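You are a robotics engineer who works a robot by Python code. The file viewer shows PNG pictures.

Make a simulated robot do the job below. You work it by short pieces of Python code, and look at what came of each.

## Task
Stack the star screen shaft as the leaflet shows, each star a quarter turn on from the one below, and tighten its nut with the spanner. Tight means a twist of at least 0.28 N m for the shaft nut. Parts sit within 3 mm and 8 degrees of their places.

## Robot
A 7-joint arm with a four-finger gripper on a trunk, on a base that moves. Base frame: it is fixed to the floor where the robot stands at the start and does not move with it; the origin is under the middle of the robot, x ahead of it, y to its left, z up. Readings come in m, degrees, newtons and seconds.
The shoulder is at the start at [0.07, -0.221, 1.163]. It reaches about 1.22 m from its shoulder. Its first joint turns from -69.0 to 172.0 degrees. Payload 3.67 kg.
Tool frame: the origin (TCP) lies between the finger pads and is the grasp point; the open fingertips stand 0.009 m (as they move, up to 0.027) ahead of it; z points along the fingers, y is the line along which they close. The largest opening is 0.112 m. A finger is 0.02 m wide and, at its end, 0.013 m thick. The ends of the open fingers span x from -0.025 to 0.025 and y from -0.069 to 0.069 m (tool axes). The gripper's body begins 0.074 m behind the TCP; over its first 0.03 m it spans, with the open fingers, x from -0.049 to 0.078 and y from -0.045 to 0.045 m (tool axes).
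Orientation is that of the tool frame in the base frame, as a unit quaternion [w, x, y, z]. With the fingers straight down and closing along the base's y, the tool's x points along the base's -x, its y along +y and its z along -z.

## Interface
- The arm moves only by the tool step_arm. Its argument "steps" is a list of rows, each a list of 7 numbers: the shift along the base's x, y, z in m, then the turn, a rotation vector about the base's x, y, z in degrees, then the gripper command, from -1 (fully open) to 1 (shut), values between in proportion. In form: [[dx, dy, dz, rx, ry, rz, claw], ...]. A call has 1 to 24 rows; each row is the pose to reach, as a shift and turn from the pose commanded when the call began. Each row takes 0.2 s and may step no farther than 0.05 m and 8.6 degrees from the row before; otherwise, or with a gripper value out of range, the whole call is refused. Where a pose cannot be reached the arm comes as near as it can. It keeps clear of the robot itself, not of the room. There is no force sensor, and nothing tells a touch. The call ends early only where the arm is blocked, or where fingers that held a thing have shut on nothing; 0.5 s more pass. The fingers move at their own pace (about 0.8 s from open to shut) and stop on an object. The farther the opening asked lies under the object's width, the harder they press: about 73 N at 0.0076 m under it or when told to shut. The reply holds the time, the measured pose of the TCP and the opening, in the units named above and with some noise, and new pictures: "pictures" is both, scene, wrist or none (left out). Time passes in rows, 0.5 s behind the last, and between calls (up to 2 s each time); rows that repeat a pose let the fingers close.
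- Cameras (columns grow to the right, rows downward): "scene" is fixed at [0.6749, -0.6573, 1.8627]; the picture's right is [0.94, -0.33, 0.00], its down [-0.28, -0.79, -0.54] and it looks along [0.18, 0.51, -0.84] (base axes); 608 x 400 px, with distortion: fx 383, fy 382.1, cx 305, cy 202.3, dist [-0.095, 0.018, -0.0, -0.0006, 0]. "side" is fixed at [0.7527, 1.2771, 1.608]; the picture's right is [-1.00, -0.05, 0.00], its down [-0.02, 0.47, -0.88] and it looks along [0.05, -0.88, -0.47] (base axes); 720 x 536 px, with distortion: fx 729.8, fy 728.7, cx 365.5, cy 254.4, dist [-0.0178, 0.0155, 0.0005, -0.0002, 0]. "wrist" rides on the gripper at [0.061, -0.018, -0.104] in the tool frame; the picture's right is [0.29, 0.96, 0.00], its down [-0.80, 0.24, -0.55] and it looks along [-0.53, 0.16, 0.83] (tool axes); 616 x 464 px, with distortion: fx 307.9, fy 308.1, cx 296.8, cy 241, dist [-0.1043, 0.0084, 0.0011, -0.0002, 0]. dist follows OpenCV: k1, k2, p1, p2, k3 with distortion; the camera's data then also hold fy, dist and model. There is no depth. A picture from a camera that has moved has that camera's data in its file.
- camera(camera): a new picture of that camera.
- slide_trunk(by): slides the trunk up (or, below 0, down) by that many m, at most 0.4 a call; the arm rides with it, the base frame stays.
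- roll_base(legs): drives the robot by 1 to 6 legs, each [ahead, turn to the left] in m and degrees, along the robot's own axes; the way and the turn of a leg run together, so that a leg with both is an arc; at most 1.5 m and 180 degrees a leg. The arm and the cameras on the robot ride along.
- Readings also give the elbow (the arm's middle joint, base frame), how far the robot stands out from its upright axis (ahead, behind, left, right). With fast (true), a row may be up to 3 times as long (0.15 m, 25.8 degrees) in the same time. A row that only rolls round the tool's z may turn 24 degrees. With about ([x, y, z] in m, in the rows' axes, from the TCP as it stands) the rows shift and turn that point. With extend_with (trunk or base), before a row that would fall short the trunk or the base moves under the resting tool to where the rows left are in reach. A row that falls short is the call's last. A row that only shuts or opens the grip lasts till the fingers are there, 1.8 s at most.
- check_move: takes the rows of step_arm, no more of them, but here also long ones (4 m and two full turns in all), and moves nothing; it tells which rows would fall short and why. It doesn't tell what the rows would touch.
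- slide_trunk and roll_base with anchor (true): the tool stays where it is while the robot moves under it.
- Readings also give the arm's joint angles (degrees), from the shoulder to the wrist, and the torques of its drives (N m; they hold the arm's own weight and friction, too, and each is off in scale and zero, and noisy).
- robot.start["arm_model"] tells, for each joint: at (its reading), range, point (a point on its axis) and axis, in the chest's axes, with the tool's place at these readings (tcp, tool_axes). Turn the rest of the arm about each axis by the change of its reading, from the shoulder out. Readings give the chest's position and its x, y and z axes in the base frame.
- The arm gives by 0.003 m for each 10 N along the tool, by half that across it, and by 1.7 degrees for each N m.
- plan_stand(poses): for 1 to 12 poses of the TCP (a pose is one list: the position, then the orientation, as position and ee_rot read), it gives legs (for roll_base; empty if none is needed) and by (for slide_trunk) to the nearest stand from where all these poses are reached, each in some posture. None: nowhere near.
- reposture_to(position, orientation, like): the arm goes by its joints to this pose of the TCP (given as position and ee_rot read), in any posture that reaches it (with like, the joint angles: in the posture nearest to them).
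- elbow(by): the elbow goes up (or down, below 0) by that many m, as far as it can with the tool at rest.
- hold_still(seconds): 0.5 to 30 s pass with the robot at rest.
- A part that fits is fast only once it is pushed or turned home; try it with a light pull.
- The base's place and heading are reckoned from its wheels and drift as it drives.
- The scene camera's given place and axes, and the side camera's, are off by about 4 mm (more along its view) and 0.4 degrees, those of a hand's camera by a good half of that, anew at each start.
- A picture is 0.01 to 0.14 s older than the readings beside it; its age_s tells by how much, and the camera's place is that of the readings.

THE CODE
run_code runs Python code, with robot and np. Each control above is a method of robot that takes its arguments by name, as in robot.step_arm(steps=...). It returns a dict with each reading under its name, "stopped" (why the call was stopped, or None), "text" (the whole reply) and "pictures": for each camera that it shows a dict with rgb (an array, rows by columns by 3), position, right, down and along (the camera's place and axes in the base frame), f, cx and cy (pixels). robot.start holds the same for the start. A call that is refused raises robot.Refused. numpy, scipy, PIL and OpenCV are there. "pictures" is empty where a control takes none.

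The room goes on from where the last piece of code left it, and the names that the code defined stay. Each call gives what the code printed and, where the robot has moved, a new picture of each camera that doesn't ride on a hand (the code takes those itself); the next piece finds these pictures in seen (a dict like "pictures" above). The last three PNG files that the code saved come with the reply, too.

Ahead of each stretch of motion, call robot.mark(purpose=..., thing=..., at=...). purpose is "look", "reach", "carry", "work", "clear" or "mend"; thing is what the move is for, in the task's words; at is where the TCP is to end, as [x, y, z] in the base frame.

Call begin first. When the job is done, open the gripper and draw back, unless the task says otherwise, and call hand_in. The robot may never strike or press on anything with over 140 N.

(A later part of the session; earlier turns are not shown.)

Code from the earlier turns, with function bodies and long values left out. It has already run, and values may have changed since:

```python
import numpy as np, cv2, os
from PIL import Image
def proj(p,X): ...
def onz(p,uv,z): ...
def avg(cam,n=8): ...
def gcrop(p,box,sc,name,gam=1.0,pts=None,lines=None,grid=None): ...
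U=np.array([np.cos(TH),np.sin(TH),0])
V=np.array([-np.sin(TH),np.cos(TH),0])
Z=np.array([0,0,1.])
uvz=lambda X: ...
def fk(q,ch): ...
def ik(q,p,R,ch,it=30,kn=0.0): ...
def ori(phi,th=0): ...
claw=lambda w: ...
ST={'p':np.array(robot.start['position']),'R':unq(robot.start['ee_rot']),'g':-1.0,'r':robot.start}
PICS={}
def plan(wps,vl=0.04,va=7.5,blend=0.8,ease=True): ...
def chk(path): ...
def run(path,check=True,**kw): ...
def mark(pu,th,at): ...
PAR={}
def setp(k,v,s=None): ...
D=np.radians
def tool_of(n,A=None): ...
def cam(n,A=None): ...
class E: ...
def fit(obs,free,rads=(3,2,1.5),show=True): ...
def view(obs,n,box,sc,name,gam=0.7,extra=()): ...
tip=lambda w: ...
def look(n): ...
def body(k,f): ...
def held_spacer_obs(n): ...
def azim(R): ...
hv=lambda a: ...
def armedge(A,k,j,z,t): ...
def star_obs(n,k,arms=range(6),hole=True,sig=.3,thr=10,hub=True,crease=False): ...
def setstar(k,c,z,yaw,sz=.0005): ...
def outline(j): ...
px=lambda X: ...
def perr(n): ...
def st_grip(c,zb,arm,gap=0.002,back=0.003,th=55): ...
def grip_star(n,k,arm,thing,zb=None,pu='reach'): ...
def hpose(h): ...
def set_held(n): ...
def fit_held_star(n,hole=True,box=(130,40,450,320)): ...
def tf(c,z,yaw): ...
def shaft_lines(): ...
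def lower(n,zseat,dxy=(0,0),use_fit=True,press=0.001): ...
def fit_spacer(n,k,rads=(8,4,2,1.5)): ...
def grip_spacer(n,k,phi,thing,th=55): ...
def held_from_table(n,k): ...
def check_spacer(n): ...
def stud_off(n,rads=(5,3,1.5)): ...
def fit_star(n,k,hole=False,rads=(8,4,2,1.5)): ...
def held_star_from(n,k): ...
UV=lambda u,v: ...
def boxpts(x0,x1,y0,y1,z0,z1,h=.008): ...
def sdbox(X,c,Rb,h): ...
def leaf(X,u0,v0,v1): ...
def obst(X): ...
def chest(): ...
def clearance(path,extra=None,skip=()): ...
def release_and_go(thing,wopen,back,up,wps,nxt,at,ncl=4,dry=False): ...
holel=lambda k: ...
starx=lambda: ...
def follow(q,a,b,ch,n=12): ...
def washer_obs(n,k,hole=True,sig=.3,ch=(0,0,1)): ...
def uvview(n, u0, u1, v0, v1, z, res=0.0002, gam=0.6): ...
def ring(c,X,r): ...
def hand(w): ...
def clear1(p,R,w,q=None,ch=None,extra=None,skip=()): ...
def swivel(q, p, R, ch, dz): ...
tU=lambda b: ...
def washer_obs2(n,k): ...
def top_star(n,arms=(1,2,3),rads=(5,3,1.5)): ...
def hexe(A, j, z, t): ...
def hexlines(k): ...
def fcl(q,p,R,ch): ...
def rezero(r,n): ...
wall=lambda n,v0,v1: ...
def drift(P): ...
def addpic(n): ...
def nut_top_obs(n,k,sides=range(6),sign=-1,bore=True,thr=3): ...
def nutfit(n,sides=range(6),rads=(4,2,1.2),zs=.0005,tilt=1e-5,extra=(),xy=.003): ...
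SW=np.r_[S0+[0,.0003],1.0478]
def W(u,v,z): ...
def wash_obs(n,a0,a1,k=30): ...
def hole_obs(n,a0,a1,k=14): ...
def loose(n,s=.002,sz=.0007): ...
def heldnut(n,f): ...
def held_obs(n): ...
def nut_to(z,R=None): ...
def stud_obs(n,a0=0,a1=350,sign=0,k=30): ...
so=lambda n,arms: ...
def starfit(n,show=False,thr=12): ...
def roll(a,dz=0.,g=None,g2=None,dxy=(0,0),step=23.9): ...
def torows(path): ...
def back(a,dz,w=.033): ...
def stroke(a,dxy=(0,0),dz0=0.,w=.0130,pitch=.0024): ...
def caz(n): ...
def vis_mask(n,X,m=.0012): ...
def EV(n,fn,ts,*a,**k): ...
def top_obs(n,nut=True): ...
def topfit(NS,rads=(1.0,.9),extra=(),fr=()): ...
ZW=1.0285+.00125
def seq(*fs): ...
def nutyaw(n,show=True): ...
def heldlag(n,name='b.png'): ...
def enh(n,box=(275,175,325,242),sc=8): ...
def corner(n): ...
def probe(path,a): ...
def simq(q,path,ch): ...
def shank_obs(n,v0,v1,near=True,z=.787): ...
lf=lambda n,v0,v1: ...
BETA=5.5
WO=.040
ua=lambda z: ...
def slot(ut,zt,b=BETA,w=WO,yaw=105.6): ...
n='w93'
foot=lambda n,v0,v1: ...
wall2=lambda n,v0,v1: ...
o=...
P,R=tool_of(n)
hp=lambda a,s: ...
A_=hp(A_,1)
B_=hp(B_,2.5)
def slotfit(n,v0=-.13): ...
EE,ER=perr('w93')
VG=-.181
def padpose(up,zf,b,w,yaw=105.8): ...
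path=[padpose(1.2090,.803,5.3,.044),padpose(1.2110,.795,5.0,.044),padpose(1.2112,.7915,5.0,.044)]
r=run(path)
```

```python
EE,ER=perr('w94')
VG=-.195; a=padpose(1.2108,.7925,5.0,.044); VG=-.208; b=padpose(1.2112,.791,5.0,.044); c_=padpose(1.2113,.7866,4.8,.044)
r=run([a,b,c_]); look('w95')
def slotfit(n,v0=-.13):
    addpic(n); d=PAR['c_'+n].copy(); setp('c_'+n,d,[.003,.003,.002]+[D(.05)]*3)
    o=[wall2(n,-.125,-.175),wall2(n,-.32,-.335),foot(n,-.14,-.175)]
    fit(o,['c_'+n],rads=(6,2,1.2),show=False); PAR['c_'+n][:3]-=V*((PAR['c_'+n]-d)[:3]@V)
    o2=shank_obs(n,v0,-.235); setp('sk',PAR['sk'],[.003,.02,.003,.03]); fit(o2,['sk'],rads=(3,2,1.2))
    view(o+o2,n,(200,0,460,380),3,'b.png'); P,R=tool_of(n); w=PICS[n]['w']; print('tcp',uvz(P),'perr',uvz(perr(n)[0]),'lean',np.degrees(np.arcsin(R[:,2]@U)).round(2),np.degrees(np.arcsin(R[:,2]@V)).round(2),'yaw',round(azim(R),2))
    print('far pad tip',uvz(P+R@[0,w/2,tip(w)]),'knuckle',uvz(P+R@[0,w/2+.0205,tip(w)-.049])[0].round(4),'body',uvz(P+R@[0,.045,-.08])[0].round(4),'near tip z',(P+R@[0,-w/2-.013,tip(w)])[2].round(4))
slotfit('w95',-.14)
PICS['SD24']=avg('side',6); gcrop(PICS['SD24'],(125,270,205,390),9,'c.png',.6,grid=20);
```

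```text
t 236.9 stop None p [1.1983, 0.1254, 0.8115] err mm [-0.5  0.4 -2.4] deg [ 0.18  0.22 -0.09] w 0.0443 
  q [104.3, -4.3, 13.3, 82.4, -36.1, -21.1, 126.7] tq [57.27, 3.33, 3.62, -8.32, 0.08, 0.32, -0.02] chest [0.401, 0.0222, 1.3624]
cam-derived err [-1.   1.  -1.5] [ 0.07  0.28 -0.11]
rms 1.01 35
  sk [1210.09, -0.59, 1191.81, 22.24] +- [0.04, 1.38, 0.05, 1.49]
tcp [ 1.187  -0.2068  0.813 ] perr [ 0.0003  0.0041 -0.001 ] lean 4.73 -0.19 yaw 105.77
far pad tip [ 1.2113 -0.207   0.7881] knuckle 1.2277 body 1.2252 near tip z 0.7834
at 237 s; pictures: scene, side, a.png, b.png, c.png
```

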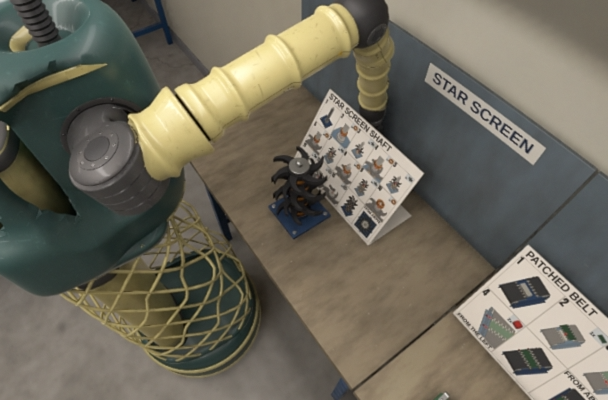

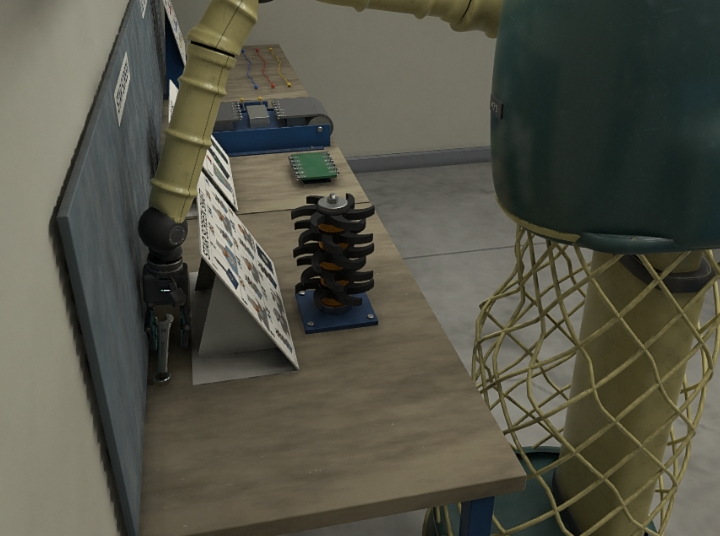

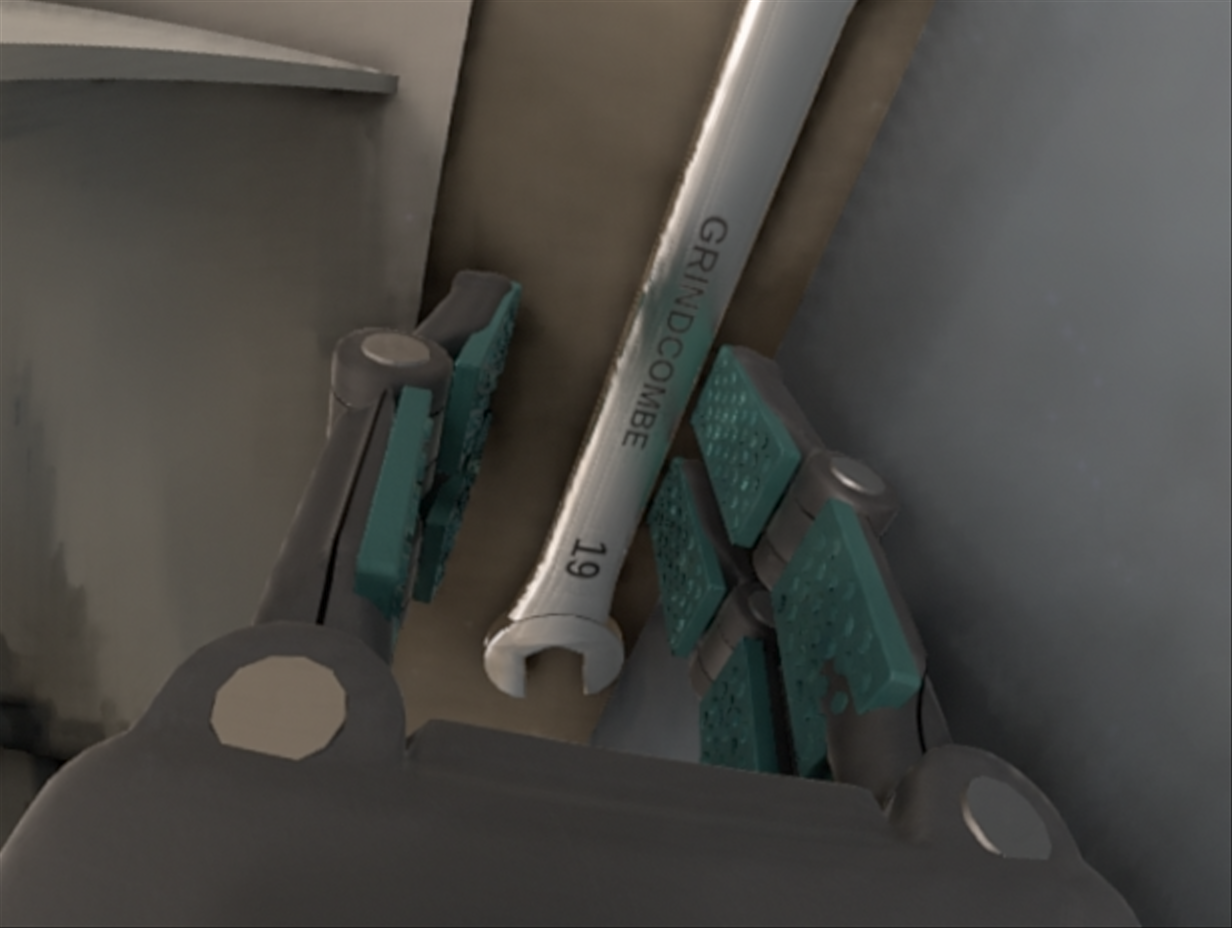

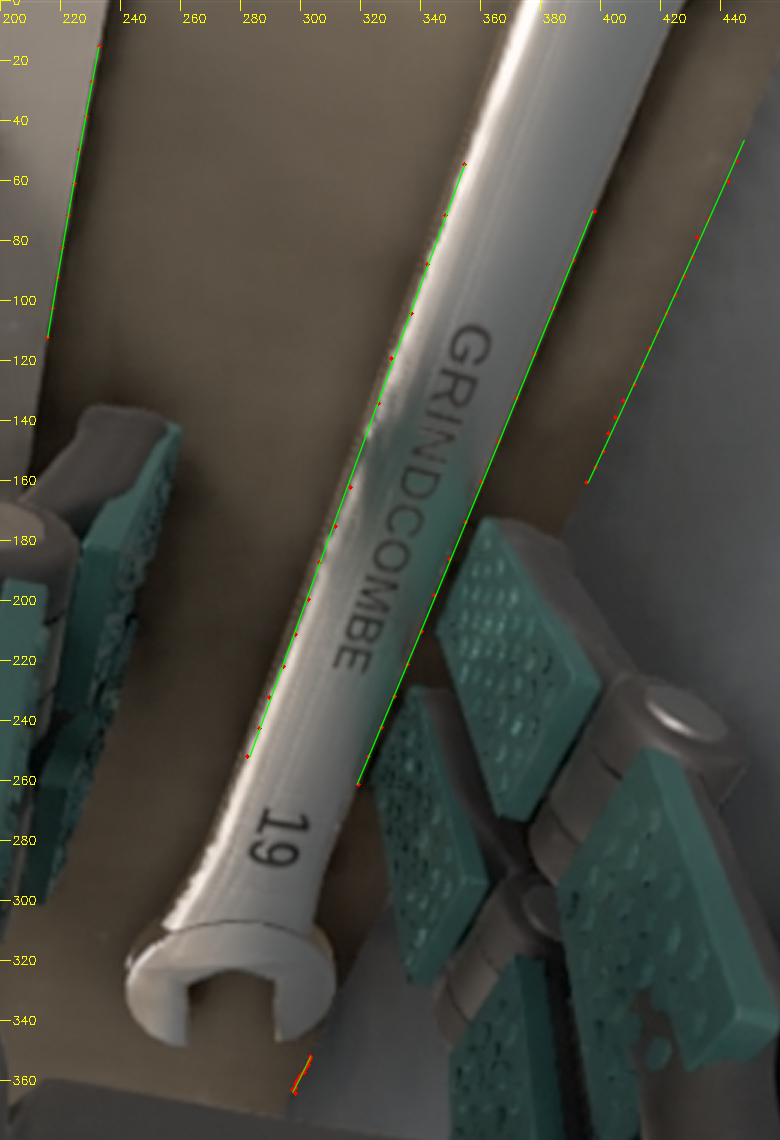

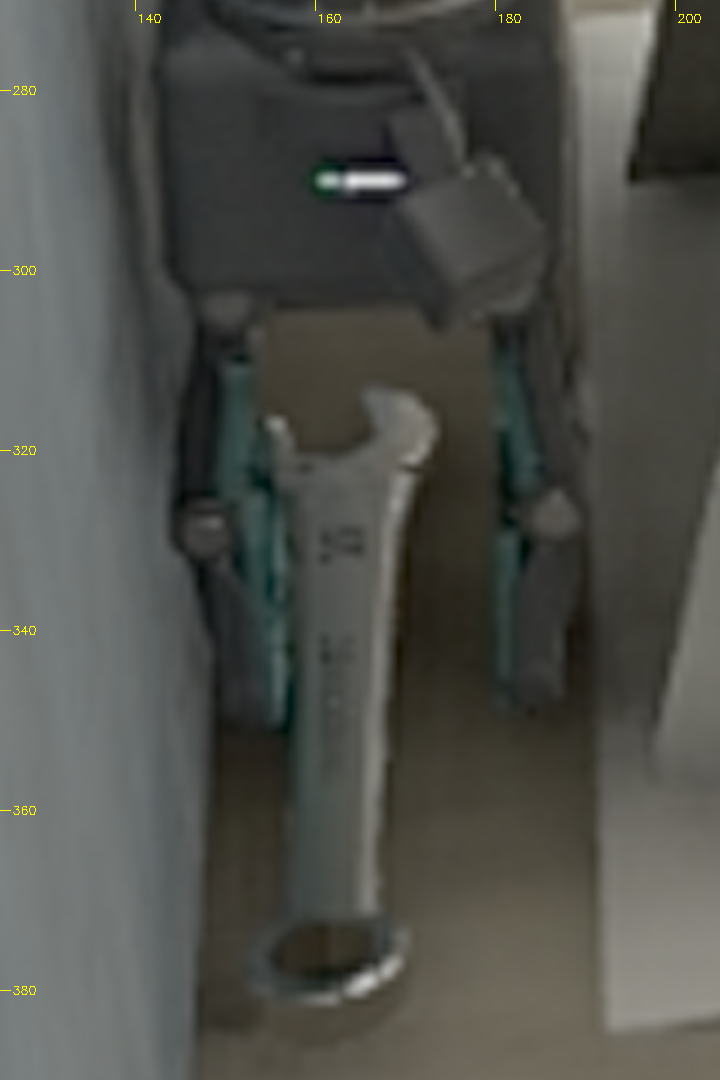

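```python
EE,ER=perr('w95'); VG=-.207
def rw(up,zf,b,w,wc): p,R,_=padpose(up,zf,b,w); return (p,R,claw(wc))
path=[rw(1.2112,.7862,4.6,.044,.044),rw(1.2096,.7850,3.3,.044,.044),rw(1.2062,.7837,1.9,.043,.044),rw(1.1985,.7824,.5,.036,.039),rw(1.1935,.7820,0,.028,.033),rw(1.1930,.7820,0,.028,.028)]
r=run(path); look('w96'); gcrop(PICS['w96'],(200,100,400,380),4,'b.png',.7)
PICS['SD25']=avg('side',6); gcrop(PICS['SD25'],(125,270,205,390),9,'c.png',.6,grid=20);
```

```text
t 238.6 stop None p [1.1894, 0.1238, 0.8084] err mm [-1.8  1.1 -1.5] deg [ 0.01  0.19 -0.38] w 0.0274 
  q [102.8, -2.3, 15.9, 80.2, -34.7, -27.2, 123.5] tq [57.49, 1.81, 4.48, -8.02, 0.14, 0.01, 0.05] chest [0.401, 0.0222, 1.3624]
cam-derived err [-0.1  1.7 -2.9] [-0.04  0.2  -0.13]
at 239 s; pictures: scene, side, a.png, b.png, c.png
```

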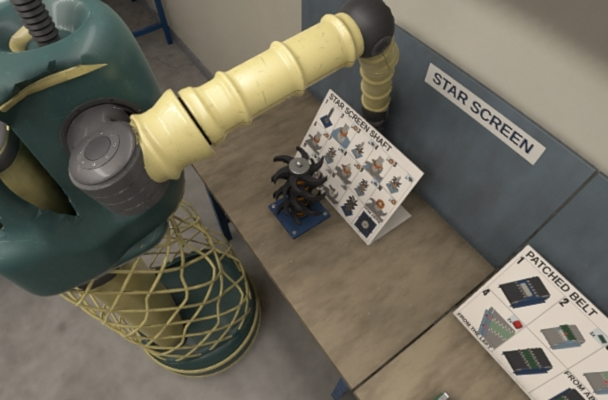

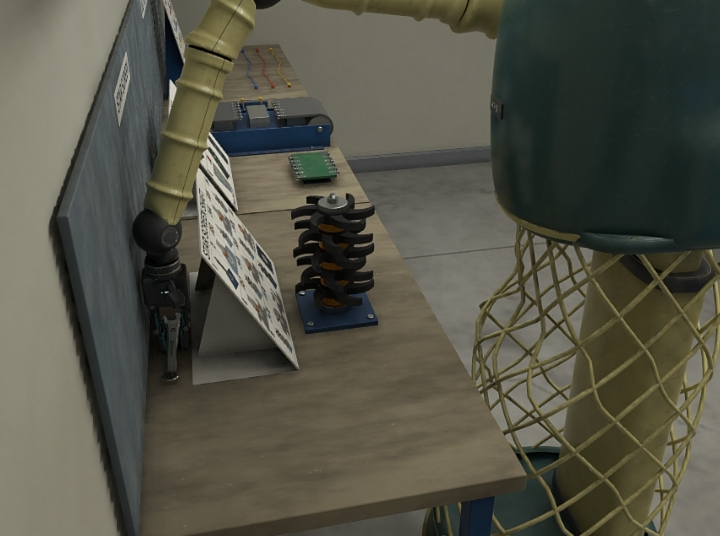

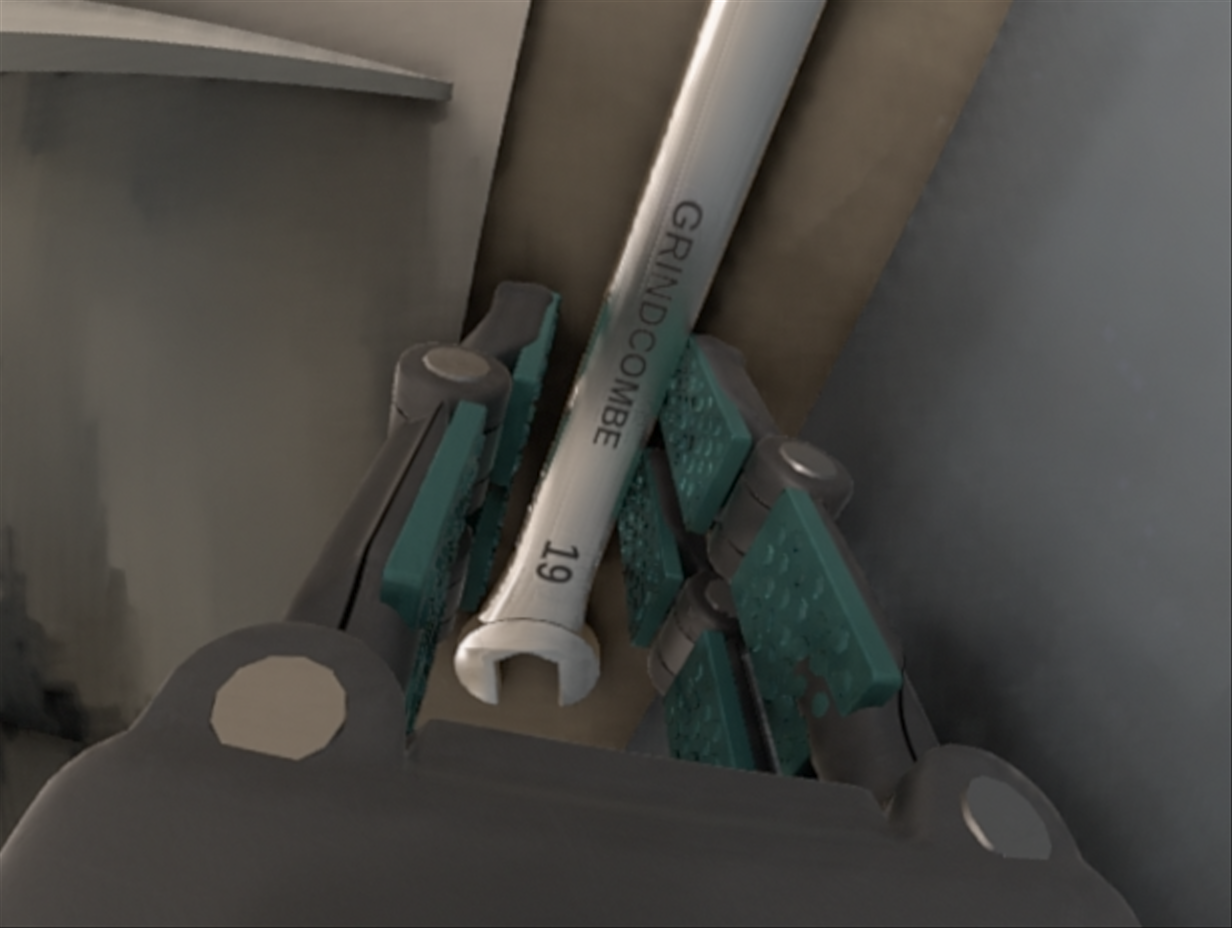

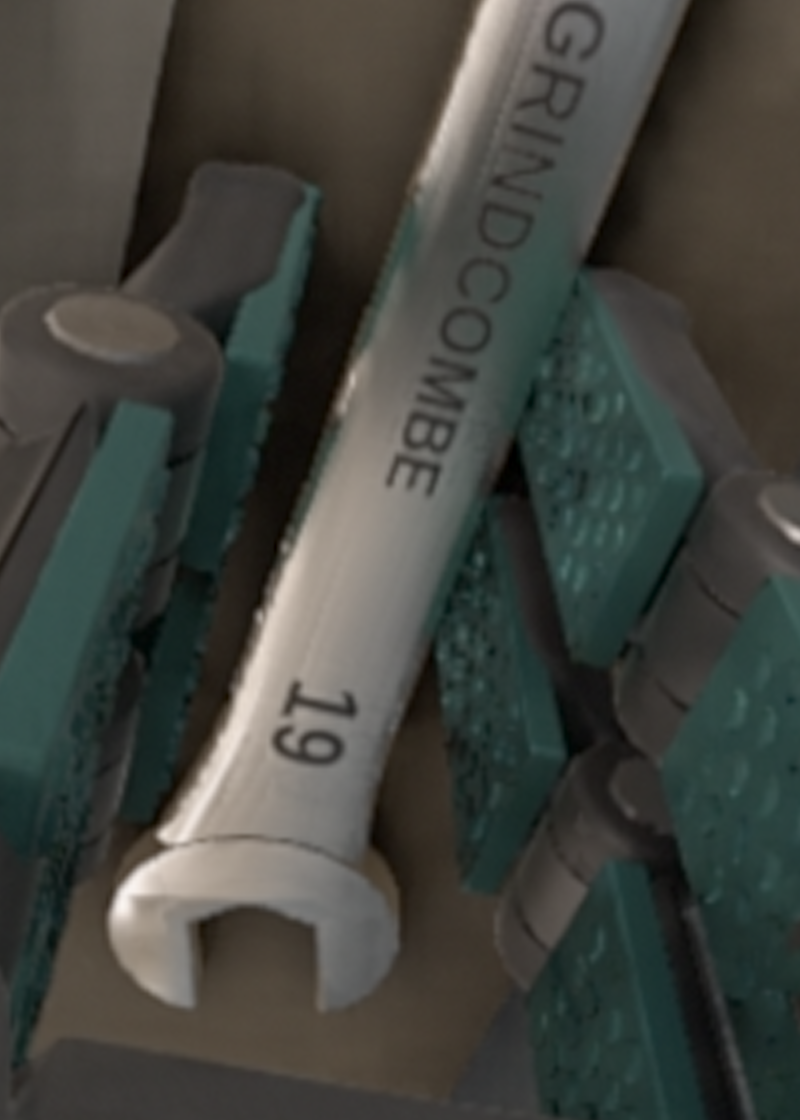

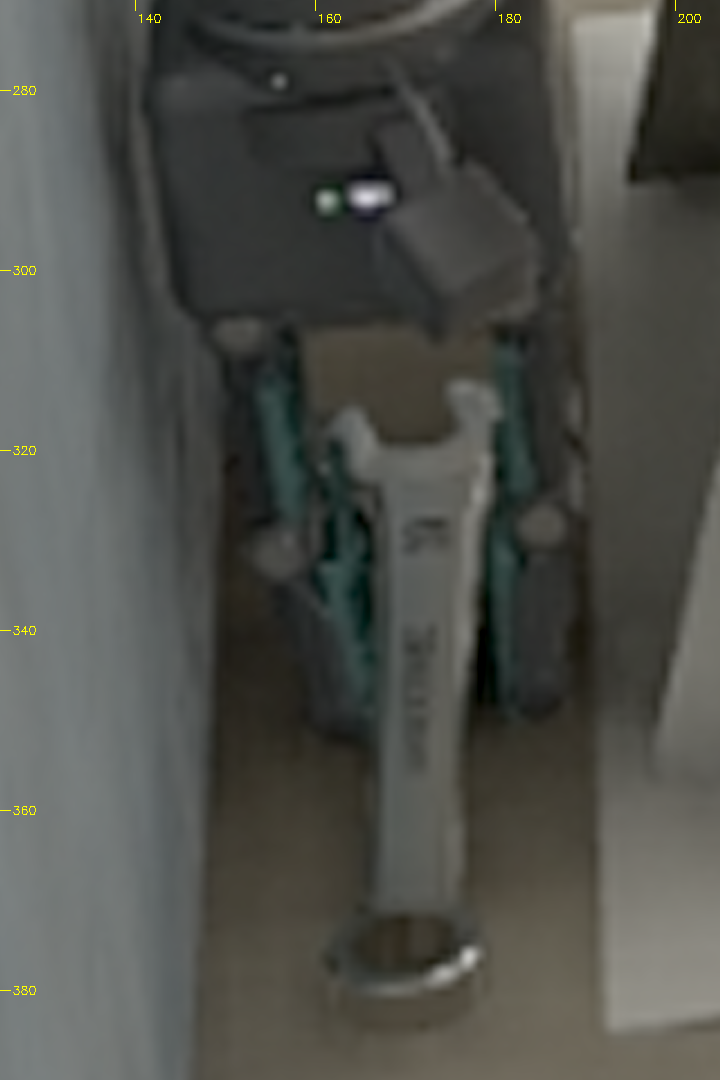

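```python
p0,R0=ST['p']-[0,0,.0003],ST['R']
r=run([(p0,R0,claw(.021)),(p0,R0,claw(.0122))],False); look('w97'); gcrop(PICS['w97'],(200,100,400,380),4,'b.png',.7);
```

```text
t 239.6 stop None p [1.1891, 0.1239, 0.8082] err mm [-2.1  1.2 -1.4] deg [-0.06  0.1  -0.47] w 0.0212 
  q [102.8, -2.3, 15.8, 80.3, -34.7, -27.1, 123.6] tq [57.37, 2.0, 3.87, -8.22, 0.01, -0.13, 0.14] chest [0.4008, 0.0224, 1.3624]
cam-derived err [-0.4  1.7 -2.8] [-0.    0.14 -0.26]
at 240 s; pictures: scene, side, a.png, b.png
```

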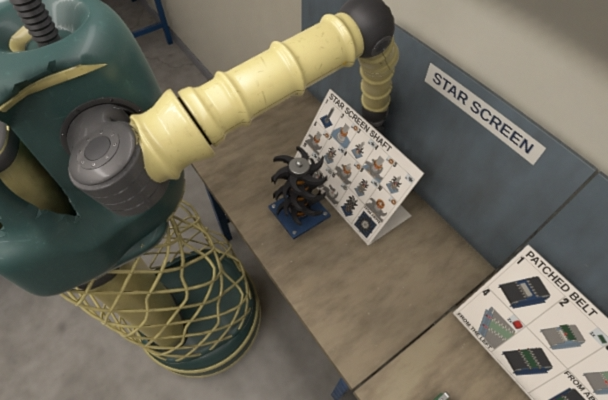

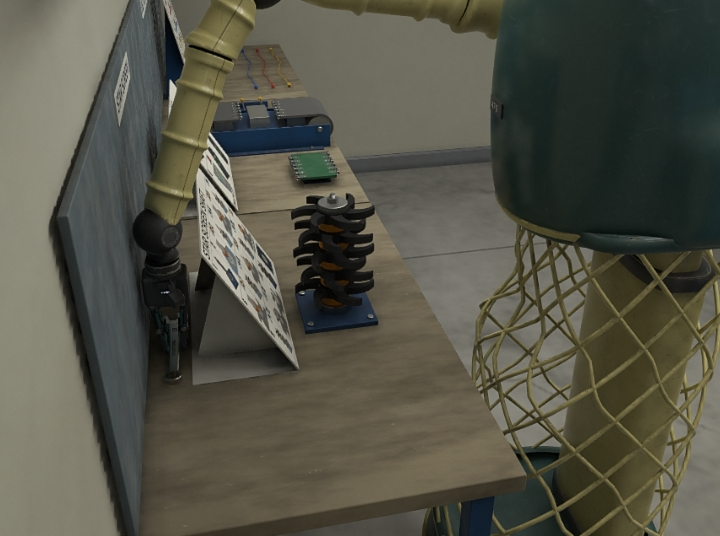

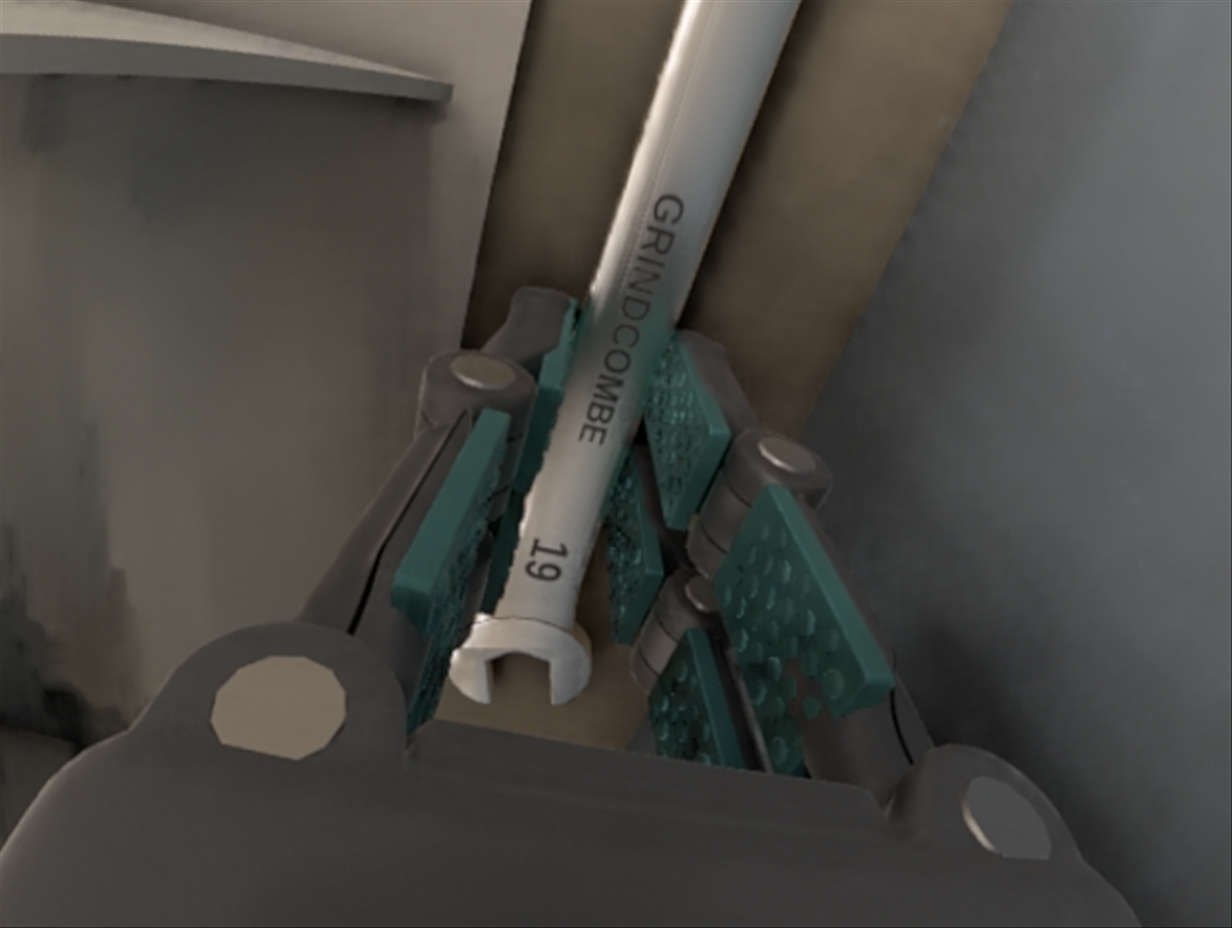

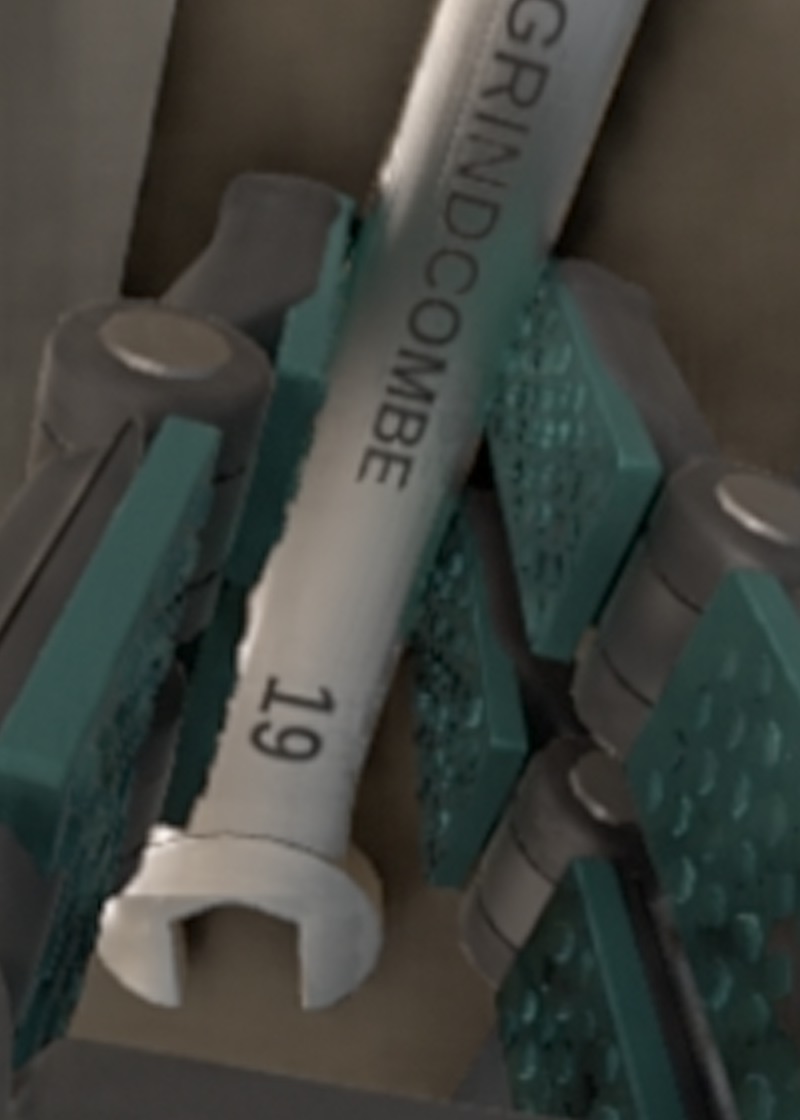

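```python
ims=[uvview('w92',1.175,1.230,-.32,-.26,.7895,res=.00015),uvview('w93',1.175,1.230,-.32,-.26,.7895,res=.00015),uvview('w97',1.153,1.208,-.32,-.26,.7895,res=.00015)]
h=min(i.shape[0] for i in ims); Image.fromarray(np.hstack([i[:h] for i in ims])).save('c.png')
gcrop(PICS['w95'],(235,295,320,360),14,'a.png',.8,grid=10); gcrop(PICS['w97'],(218,295,303,360),14,'b.png',.8,grid=10);
```

```text
at 240 s; pictures: c.png, a.png, b.png
```

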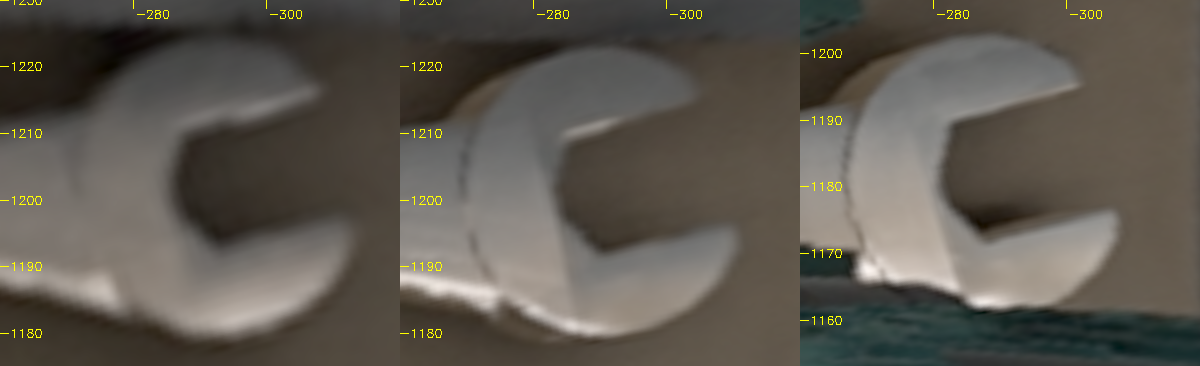

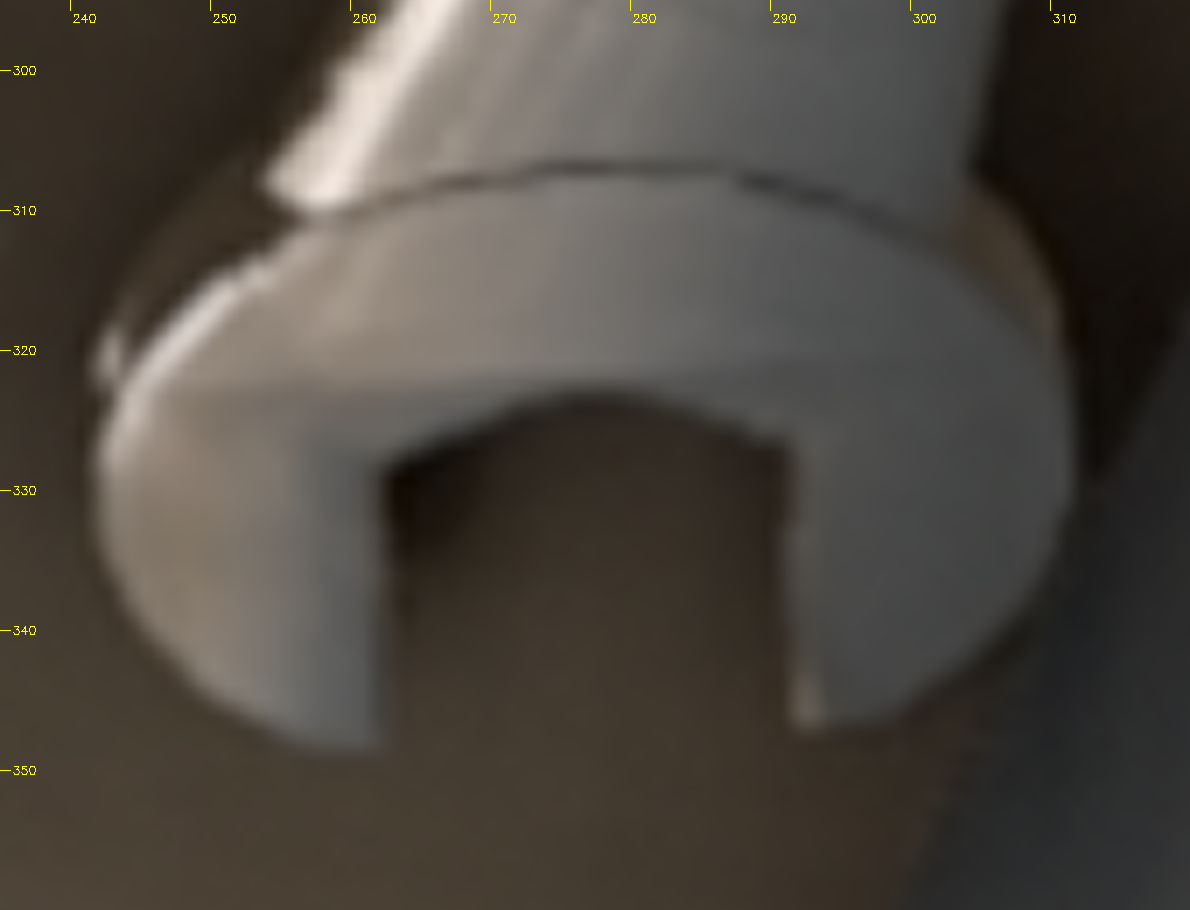

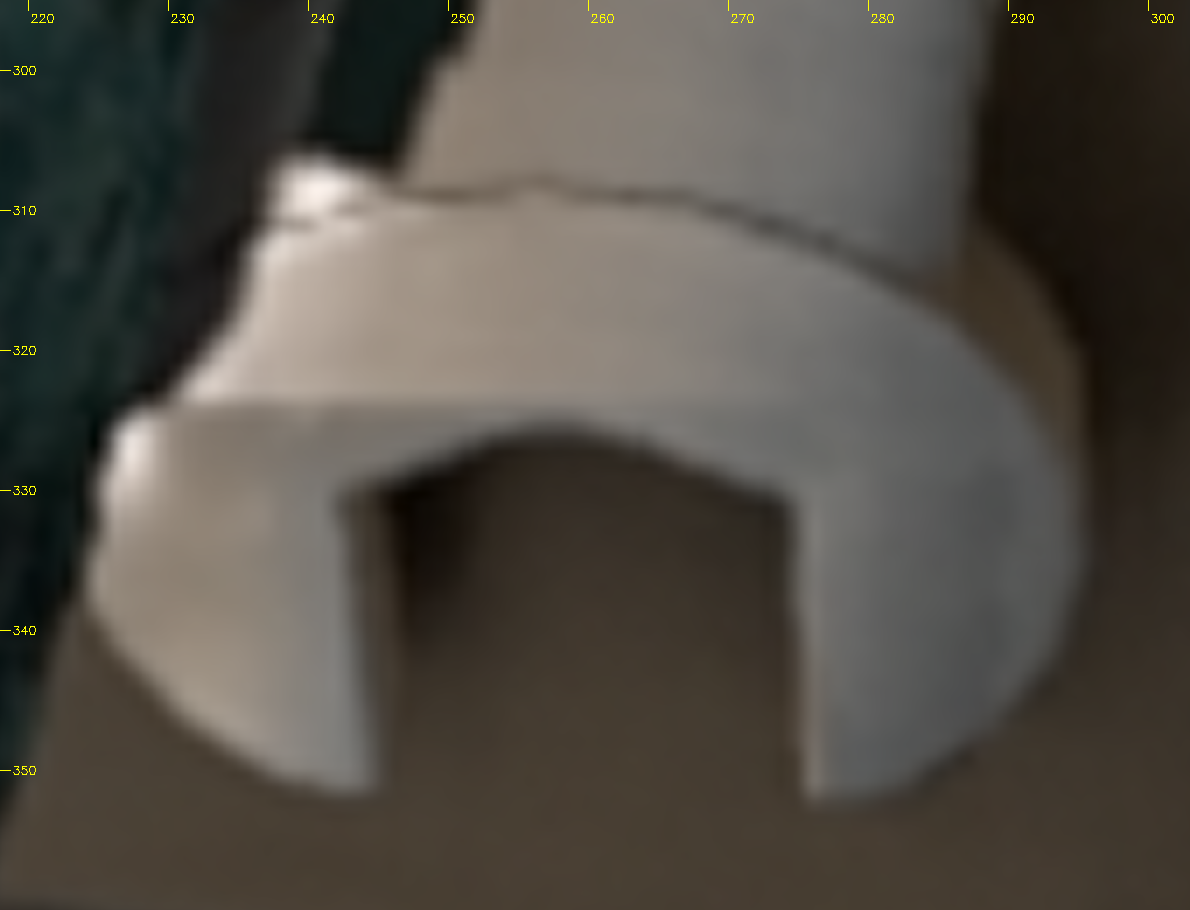

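```python
n='w97'; addpic(n); d=PAR['c_'+n].copy(); setp('c_'+n,d,[.003,.003,.002]+[D(.05)]*3)
o=[wall2(n,-.125,-.20),foot(n,-.14,-.175)]; fit(o,['c_'+n],rads=(6,2,1.2)); PAR['c_'+n][:3]-=V*((PAR['c_'+n]-d)[:3]@V)
P,R=tool_of(n); print(uvz(P),uvz(perr(n)[0]),np.degrees(np.arcsin(R[2,:2])))
px=np.array([[241.8,330.3],[274.3,331.0],[244.6,351.4],[275.4,352.1]])
for th in(.006,.007,.008,.009):
    X=(onz(cam(n),px,.7815+th)-P)@R; dj=(X[2]+X[3]-X[0]-X[1])/2; L=np.linalg.norm(dj); dj/=L; nj=np.array([-dj[1],dj[0],0])
    b=proj(cam(n),onz(cam(n),px[[2]],.7815+th)-[0,0,th])
    print(th,'centre',((X[0]+X[1])/2+dj*.0055).round(4),'dir',np.degrees(np.arctan2(dj[1],-dj[0])).round(2),'len',L.round(4),'gap',((X[0]-X[1])@nj).round(4),((X[2]-X[3])@nj).round(4),'bottom tip px',b.round(1))
PG=dict(p=ST['p'].copy(),R=ST['R'].copy(),P=P.copy(),Rw=R.copy())
```

```text
rms 0.67 35
  c_w97 [-0.56, 2.75, 0.89, 0.19, 0.05, 2.97] +- [0.83, 2.88, 0.11, 0.86, 0.87, 0.79]
[ 1.179  -0.2065  0.8076] [ 0.0003  0.0045 -0.0019] [-0.1079  0.1132]
0.006 centre [-0.0874  0.0025  0.0203] dir 15.8 len 0.0203 gap 0.0194 0.0196 bottom tip px [[245.8 343.7]]
0.007 centre [-0.0863  0.0023  0.0193] dir 15.8 len 0.0202 gap 0.0192 0.0194 bottom tip px [[246.  342.4]]
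0.008 centre [-0.0851  0.0021  0.0183] dir 15.8 len 0.02 gap 0.0191 0.0193 bottom tip px [[246.3 341.1]]
0.009 centre [-0.0839  0.002   0.0173] dir 15.8 len 0.0198 gap 0.0189 0.0191 bottom tip px [[246.5 339.7]]
at 240 s; pictures: none, as the robot has not moved
```

```python
JC=np.array([-.0868,.0024,.0265]); JA=15.8; JT=.0068   # jaw centre (underside) in the tool, jaw angle, thickness
def jawpose(az,backoff,z,side=0.):
    """jaw opening toward azimuth az, its centre 'backoff' short of the stud axis, underside at z"""
    R=ori(az-180-JA); c=np.r_[SW[:2],z]-backoff*hv(az)+side*hv(az+90); return c-R@JC-EE, ER.T@R
AZ=314.4; pn,Rn=jawpose(AZ,0,ZW+.0015)
mark('carry','spanner',pn)
path=plan([(ST['p']+[0,0,.008]-.001*U,ST['R'],ST['g'],.008),(ST['p']+[0,0,.045]-.007*U,ST['R'],ST['g'],.025)]); r=run(path); look('w98')
Image.fromarray(np.hstack([gcrop(PICS[n],(218,295,303,360),7,None,.8,grid=10) for n in('w97','w98')])).save('b.png')
```

```text
t 241.1 stop None p [1.1833, 0.1186, 0.8523] err mm [-1.1 -2.1 -2.3] deg [-0.08  0.26 -0.38] w 0.0212 
  q [107.5, -1.5, 16.6, 84.8, -34.9, -27.7, 124.2] tq [58.23, 2.94, 5.08, -7.69, -0.06, 0.06, 0.19] chest [0.401, 0.0228, 1.3641]
cam-derived err [-0.2 -1.1 -2.8] [ 0.03  0.23 -0.26]
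at 241 s; pictures: scene, side, a.png, b.png
```

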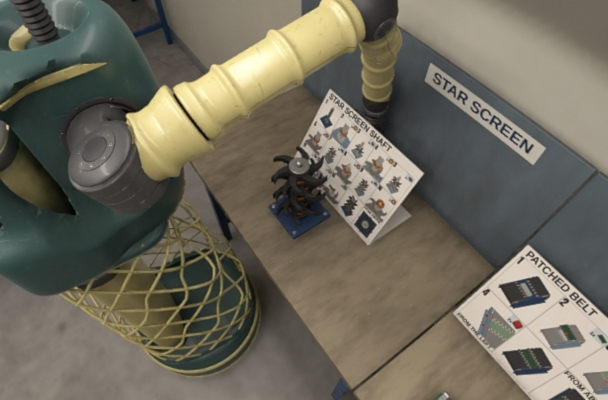

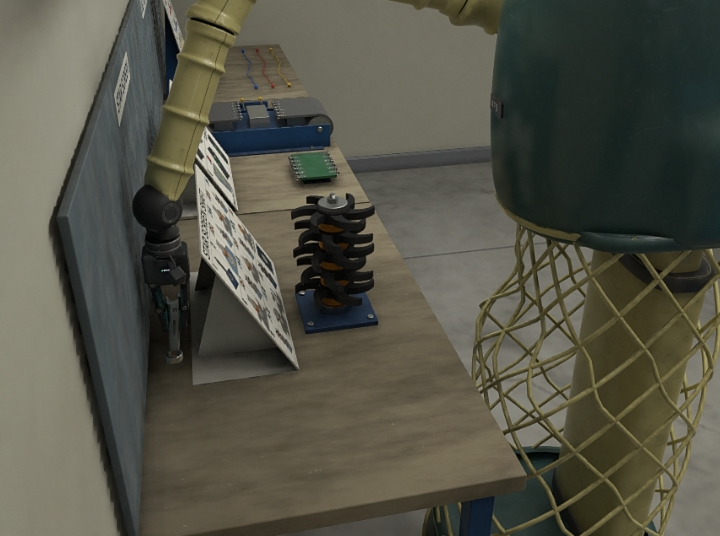

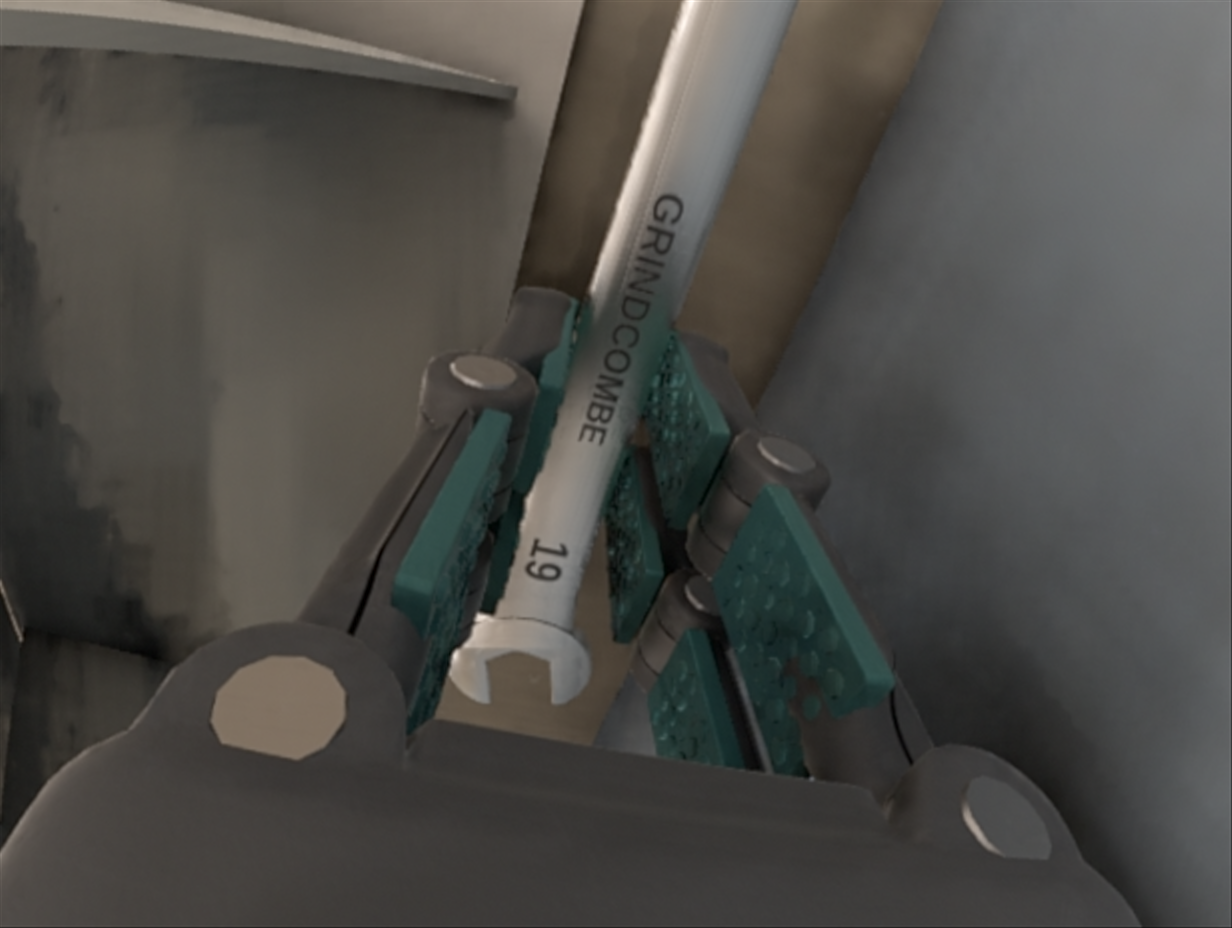

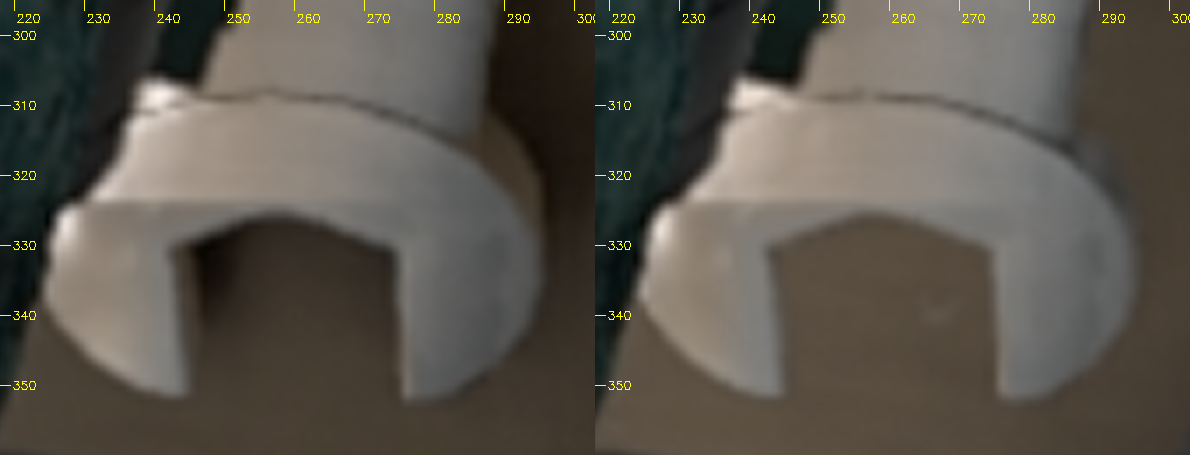

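```python
SPN={'spanner':(np.vstack([boxpts(-.105,-.058,-.019,.024,.0195,.0265),boxpts(-.058,.13,-.016,.016,.014,.0265)]),0)}
EE=np.array([.0005,.002,-.0015]); ER=np.eye(3); g=ST['g']
pa,Ra=jawpose(AZ,.030,ZW+.0135); print(uvz(pa))
wps=[(W(1.166,-.208,1.075),ST['R'],g,.04),(W(1.15,-.20,1.108),ori(106),g,.03),(W(1.02,-.145,1.108),ori(110),g,.045),(W(.88,-.125,1.095),ori(116),g,.045),(pa,Ra,g,.028)]
path=plan(wps); print(len(path),chk(path)); c=clearance(path,SPN); assert min(v[0] for v in c.values())>.006
r=run(path); look('w99'); gcrop(PICS['w99'],(200,280,330,385),9,'b.png',.8,grid=10)
PICS['SD26']=avg('side',6); gcrop(PICS['SD26'],(300,165,420,250),9,'c.png',.7,grid=20);
```

```text
[ 0.8142 -0.1487  1.0713]
18 every row is in reach
{'leaf': (0.0168, 'body', 2), 'nb': (0.4848, 'spanner', 4), 'wall': (0.011, 'body', 0), 'shaft': (0.0064, 'spanner', 17), 'stack': (0.0217, 'spanner', 17)} [147. -13.  25. 140. -35.  -6. 136.]
t 244.5 stop stopped in row 16: the arm was blocked; the commanded pose is now the measured one p [0.904, 0.1288, 1.0954] err mm [80.4 46.9 24.2] deg [-0.08  0.31 -3.95] w 0.0212 
  q [144.1, -6.8, 26.9, 128.6, -32.6, -19.3, 133.9] tq [41.2, 9.27, 3.43, -5.94, 0.19, -0.15, 0.1] chest [0.4013, 0.023, 1.3638]
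clock: 244.5
position: [0.904, 0.1288, 1.0954]
ee_rot: [-0.002, 0.54, 0.842, -0.002]
gripper_width: 0.0212
joint angles: [144.1, -6.8, 26.9, 128.6, -32.6, -19.3, 133.9]
joint torques: [41.2, 9.27, 3.43, -5.94, 0.19, -0.15, 0.1]
elbow: [0.82, -0.0367, 1.7626]
joints allow a turn about the tool's z of: [50.0, -340.0]
trunk travel left (down, up): [-0.811, 0.029]
robot x, y, heading: [0.4027, 0.0214, 11.3]
stands out: [0.581, 0.28, 0.3, 0.3]
chest position: [0.4013, 0.023, 1.3638]
chest axes: [[0.9799, 0.1993, -0.0007], [-0.1993, 0.9799, -0.0001], [0.0007, 0.0003, 1.0]]
stopped in row 16: the arm was blocked; the commanded pose is now the measured one
Traceback (most recent call last):
  File "code130", line 6, in <module>
    r=run(path); look('w99'); gcrop(PICS['w99'],(200,280,330,385),9,'b.png',.8,grid=10)
  File "code7", line 37, in run
    if r['stopped']: print(r['text']); raise RuntimeError('stopped')
                                       ^^^^^^^^^^^^^^^^^^^^^^^^^^^^^
RuntimeError: stopped
at 244 s; pictures: scene, side
```

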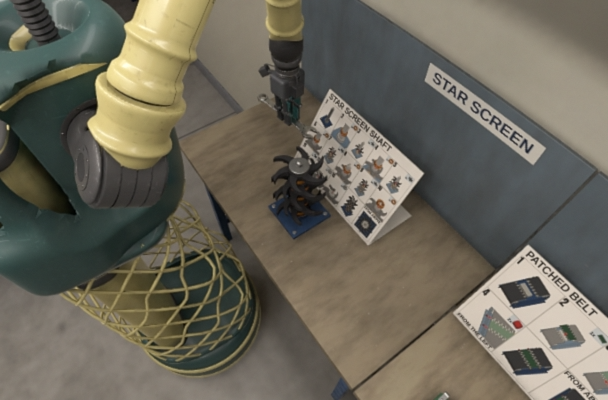

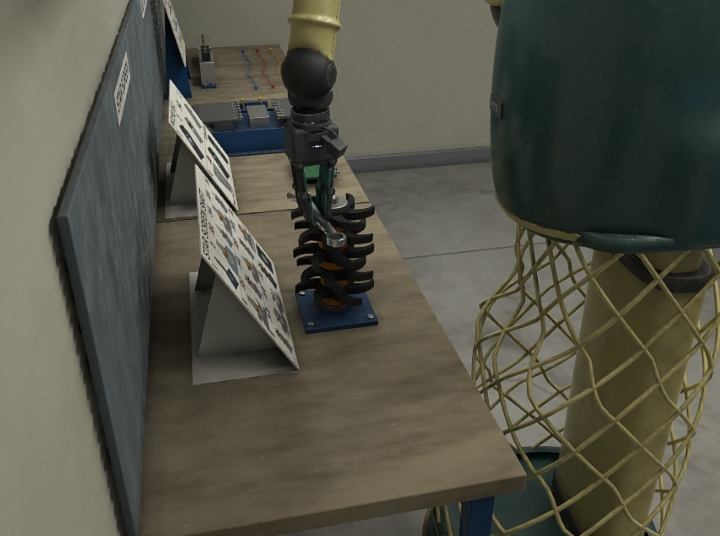

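```python
r=ST['r']; rezero(r,'w99')
q=np.array(PICS['w98']['q']); ch=chest()
for i,(p,R,g_) in enumerate(path):
    q,e=ik(q,p,R,ch)
    if i>=11: print(i+1,p.round(3),'jaw',uvz(p+R@JC).round(3),q.round(0),'elbow',fk(q,ch)[2][3].round(3))
gcrop(avg('scene',3),(0,0,608,400),2,'b.png',.8); gcrop(avg('side',3),(200,0,720,400),2.4,'c.png',.7);
```

```text
t 244.5 stop stopped in row 16: the arm was blocked; the commanded pose is now the measured one p [0.904, 0.1288, 1.0954] err mm [0. 0. 0.] deg [0. 0. 0.] w 0.0212 
  q [144.1, -6.8, 26.9, 128.6, -32.6, -19.3, 133.9] tq [41.2, 9.27, 3.43, -5.94, 0.19, -0.15, 0.1] chest [0.4013, 0.023, 1.3638]
cam-derived err [1.6 1.1 0.2] [ 0.03 -0.14  0.12]
12 [0.984 0.137 1.105] jaw [ 0.994 -0.226  1.078] [140.  -3.  25. 119. -32. -26. 131.] elbow [ 0.855 -0.068  1.742]
13 [0.941 0.131 1.101] jaw [ 0.954 -0.219  1.074] [143.  -5.  26. 125. -33. -23. 133.] elbow [ 0.836 -0.054  1.754]
14 [0.9   0.125 1.096] jaw [ 0.915 -0.214  1.07 ] [145.  -7.  27. 130. -33. -18. 134.] elbow [ 0.817 -0.037  1.763]
15 [0.869 0.114 1.09 ] jaw [ 0.885 -0.215  1.063] [146.  -9.  27. 133. -34. -15. 135.] elbow [ 0.802 -0.022  1.768]
16 [0.848 0.099 1.081] jaw [ 0.862 -0.223  1.055] [146. -11.  26. 137. -34. -11. 136.] elbow [ 0.793 -0.008  1.769]
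17 [0.83  0.087 1.074] jaw [ 0.843 -0.23   1.047] [147. -13.  26. 139. -35.  -7. 136.] elbow [0.786 0.006 1.768]
18 [0.824 0.082 1.071] jaw [ 0.835 -0.233  1.045] [147. -13.  25. 140. -35.  -6. 136.] elbow [0.783 0.012 1.767]
at 244 s; pictures: a.png, b.png, c.png
```

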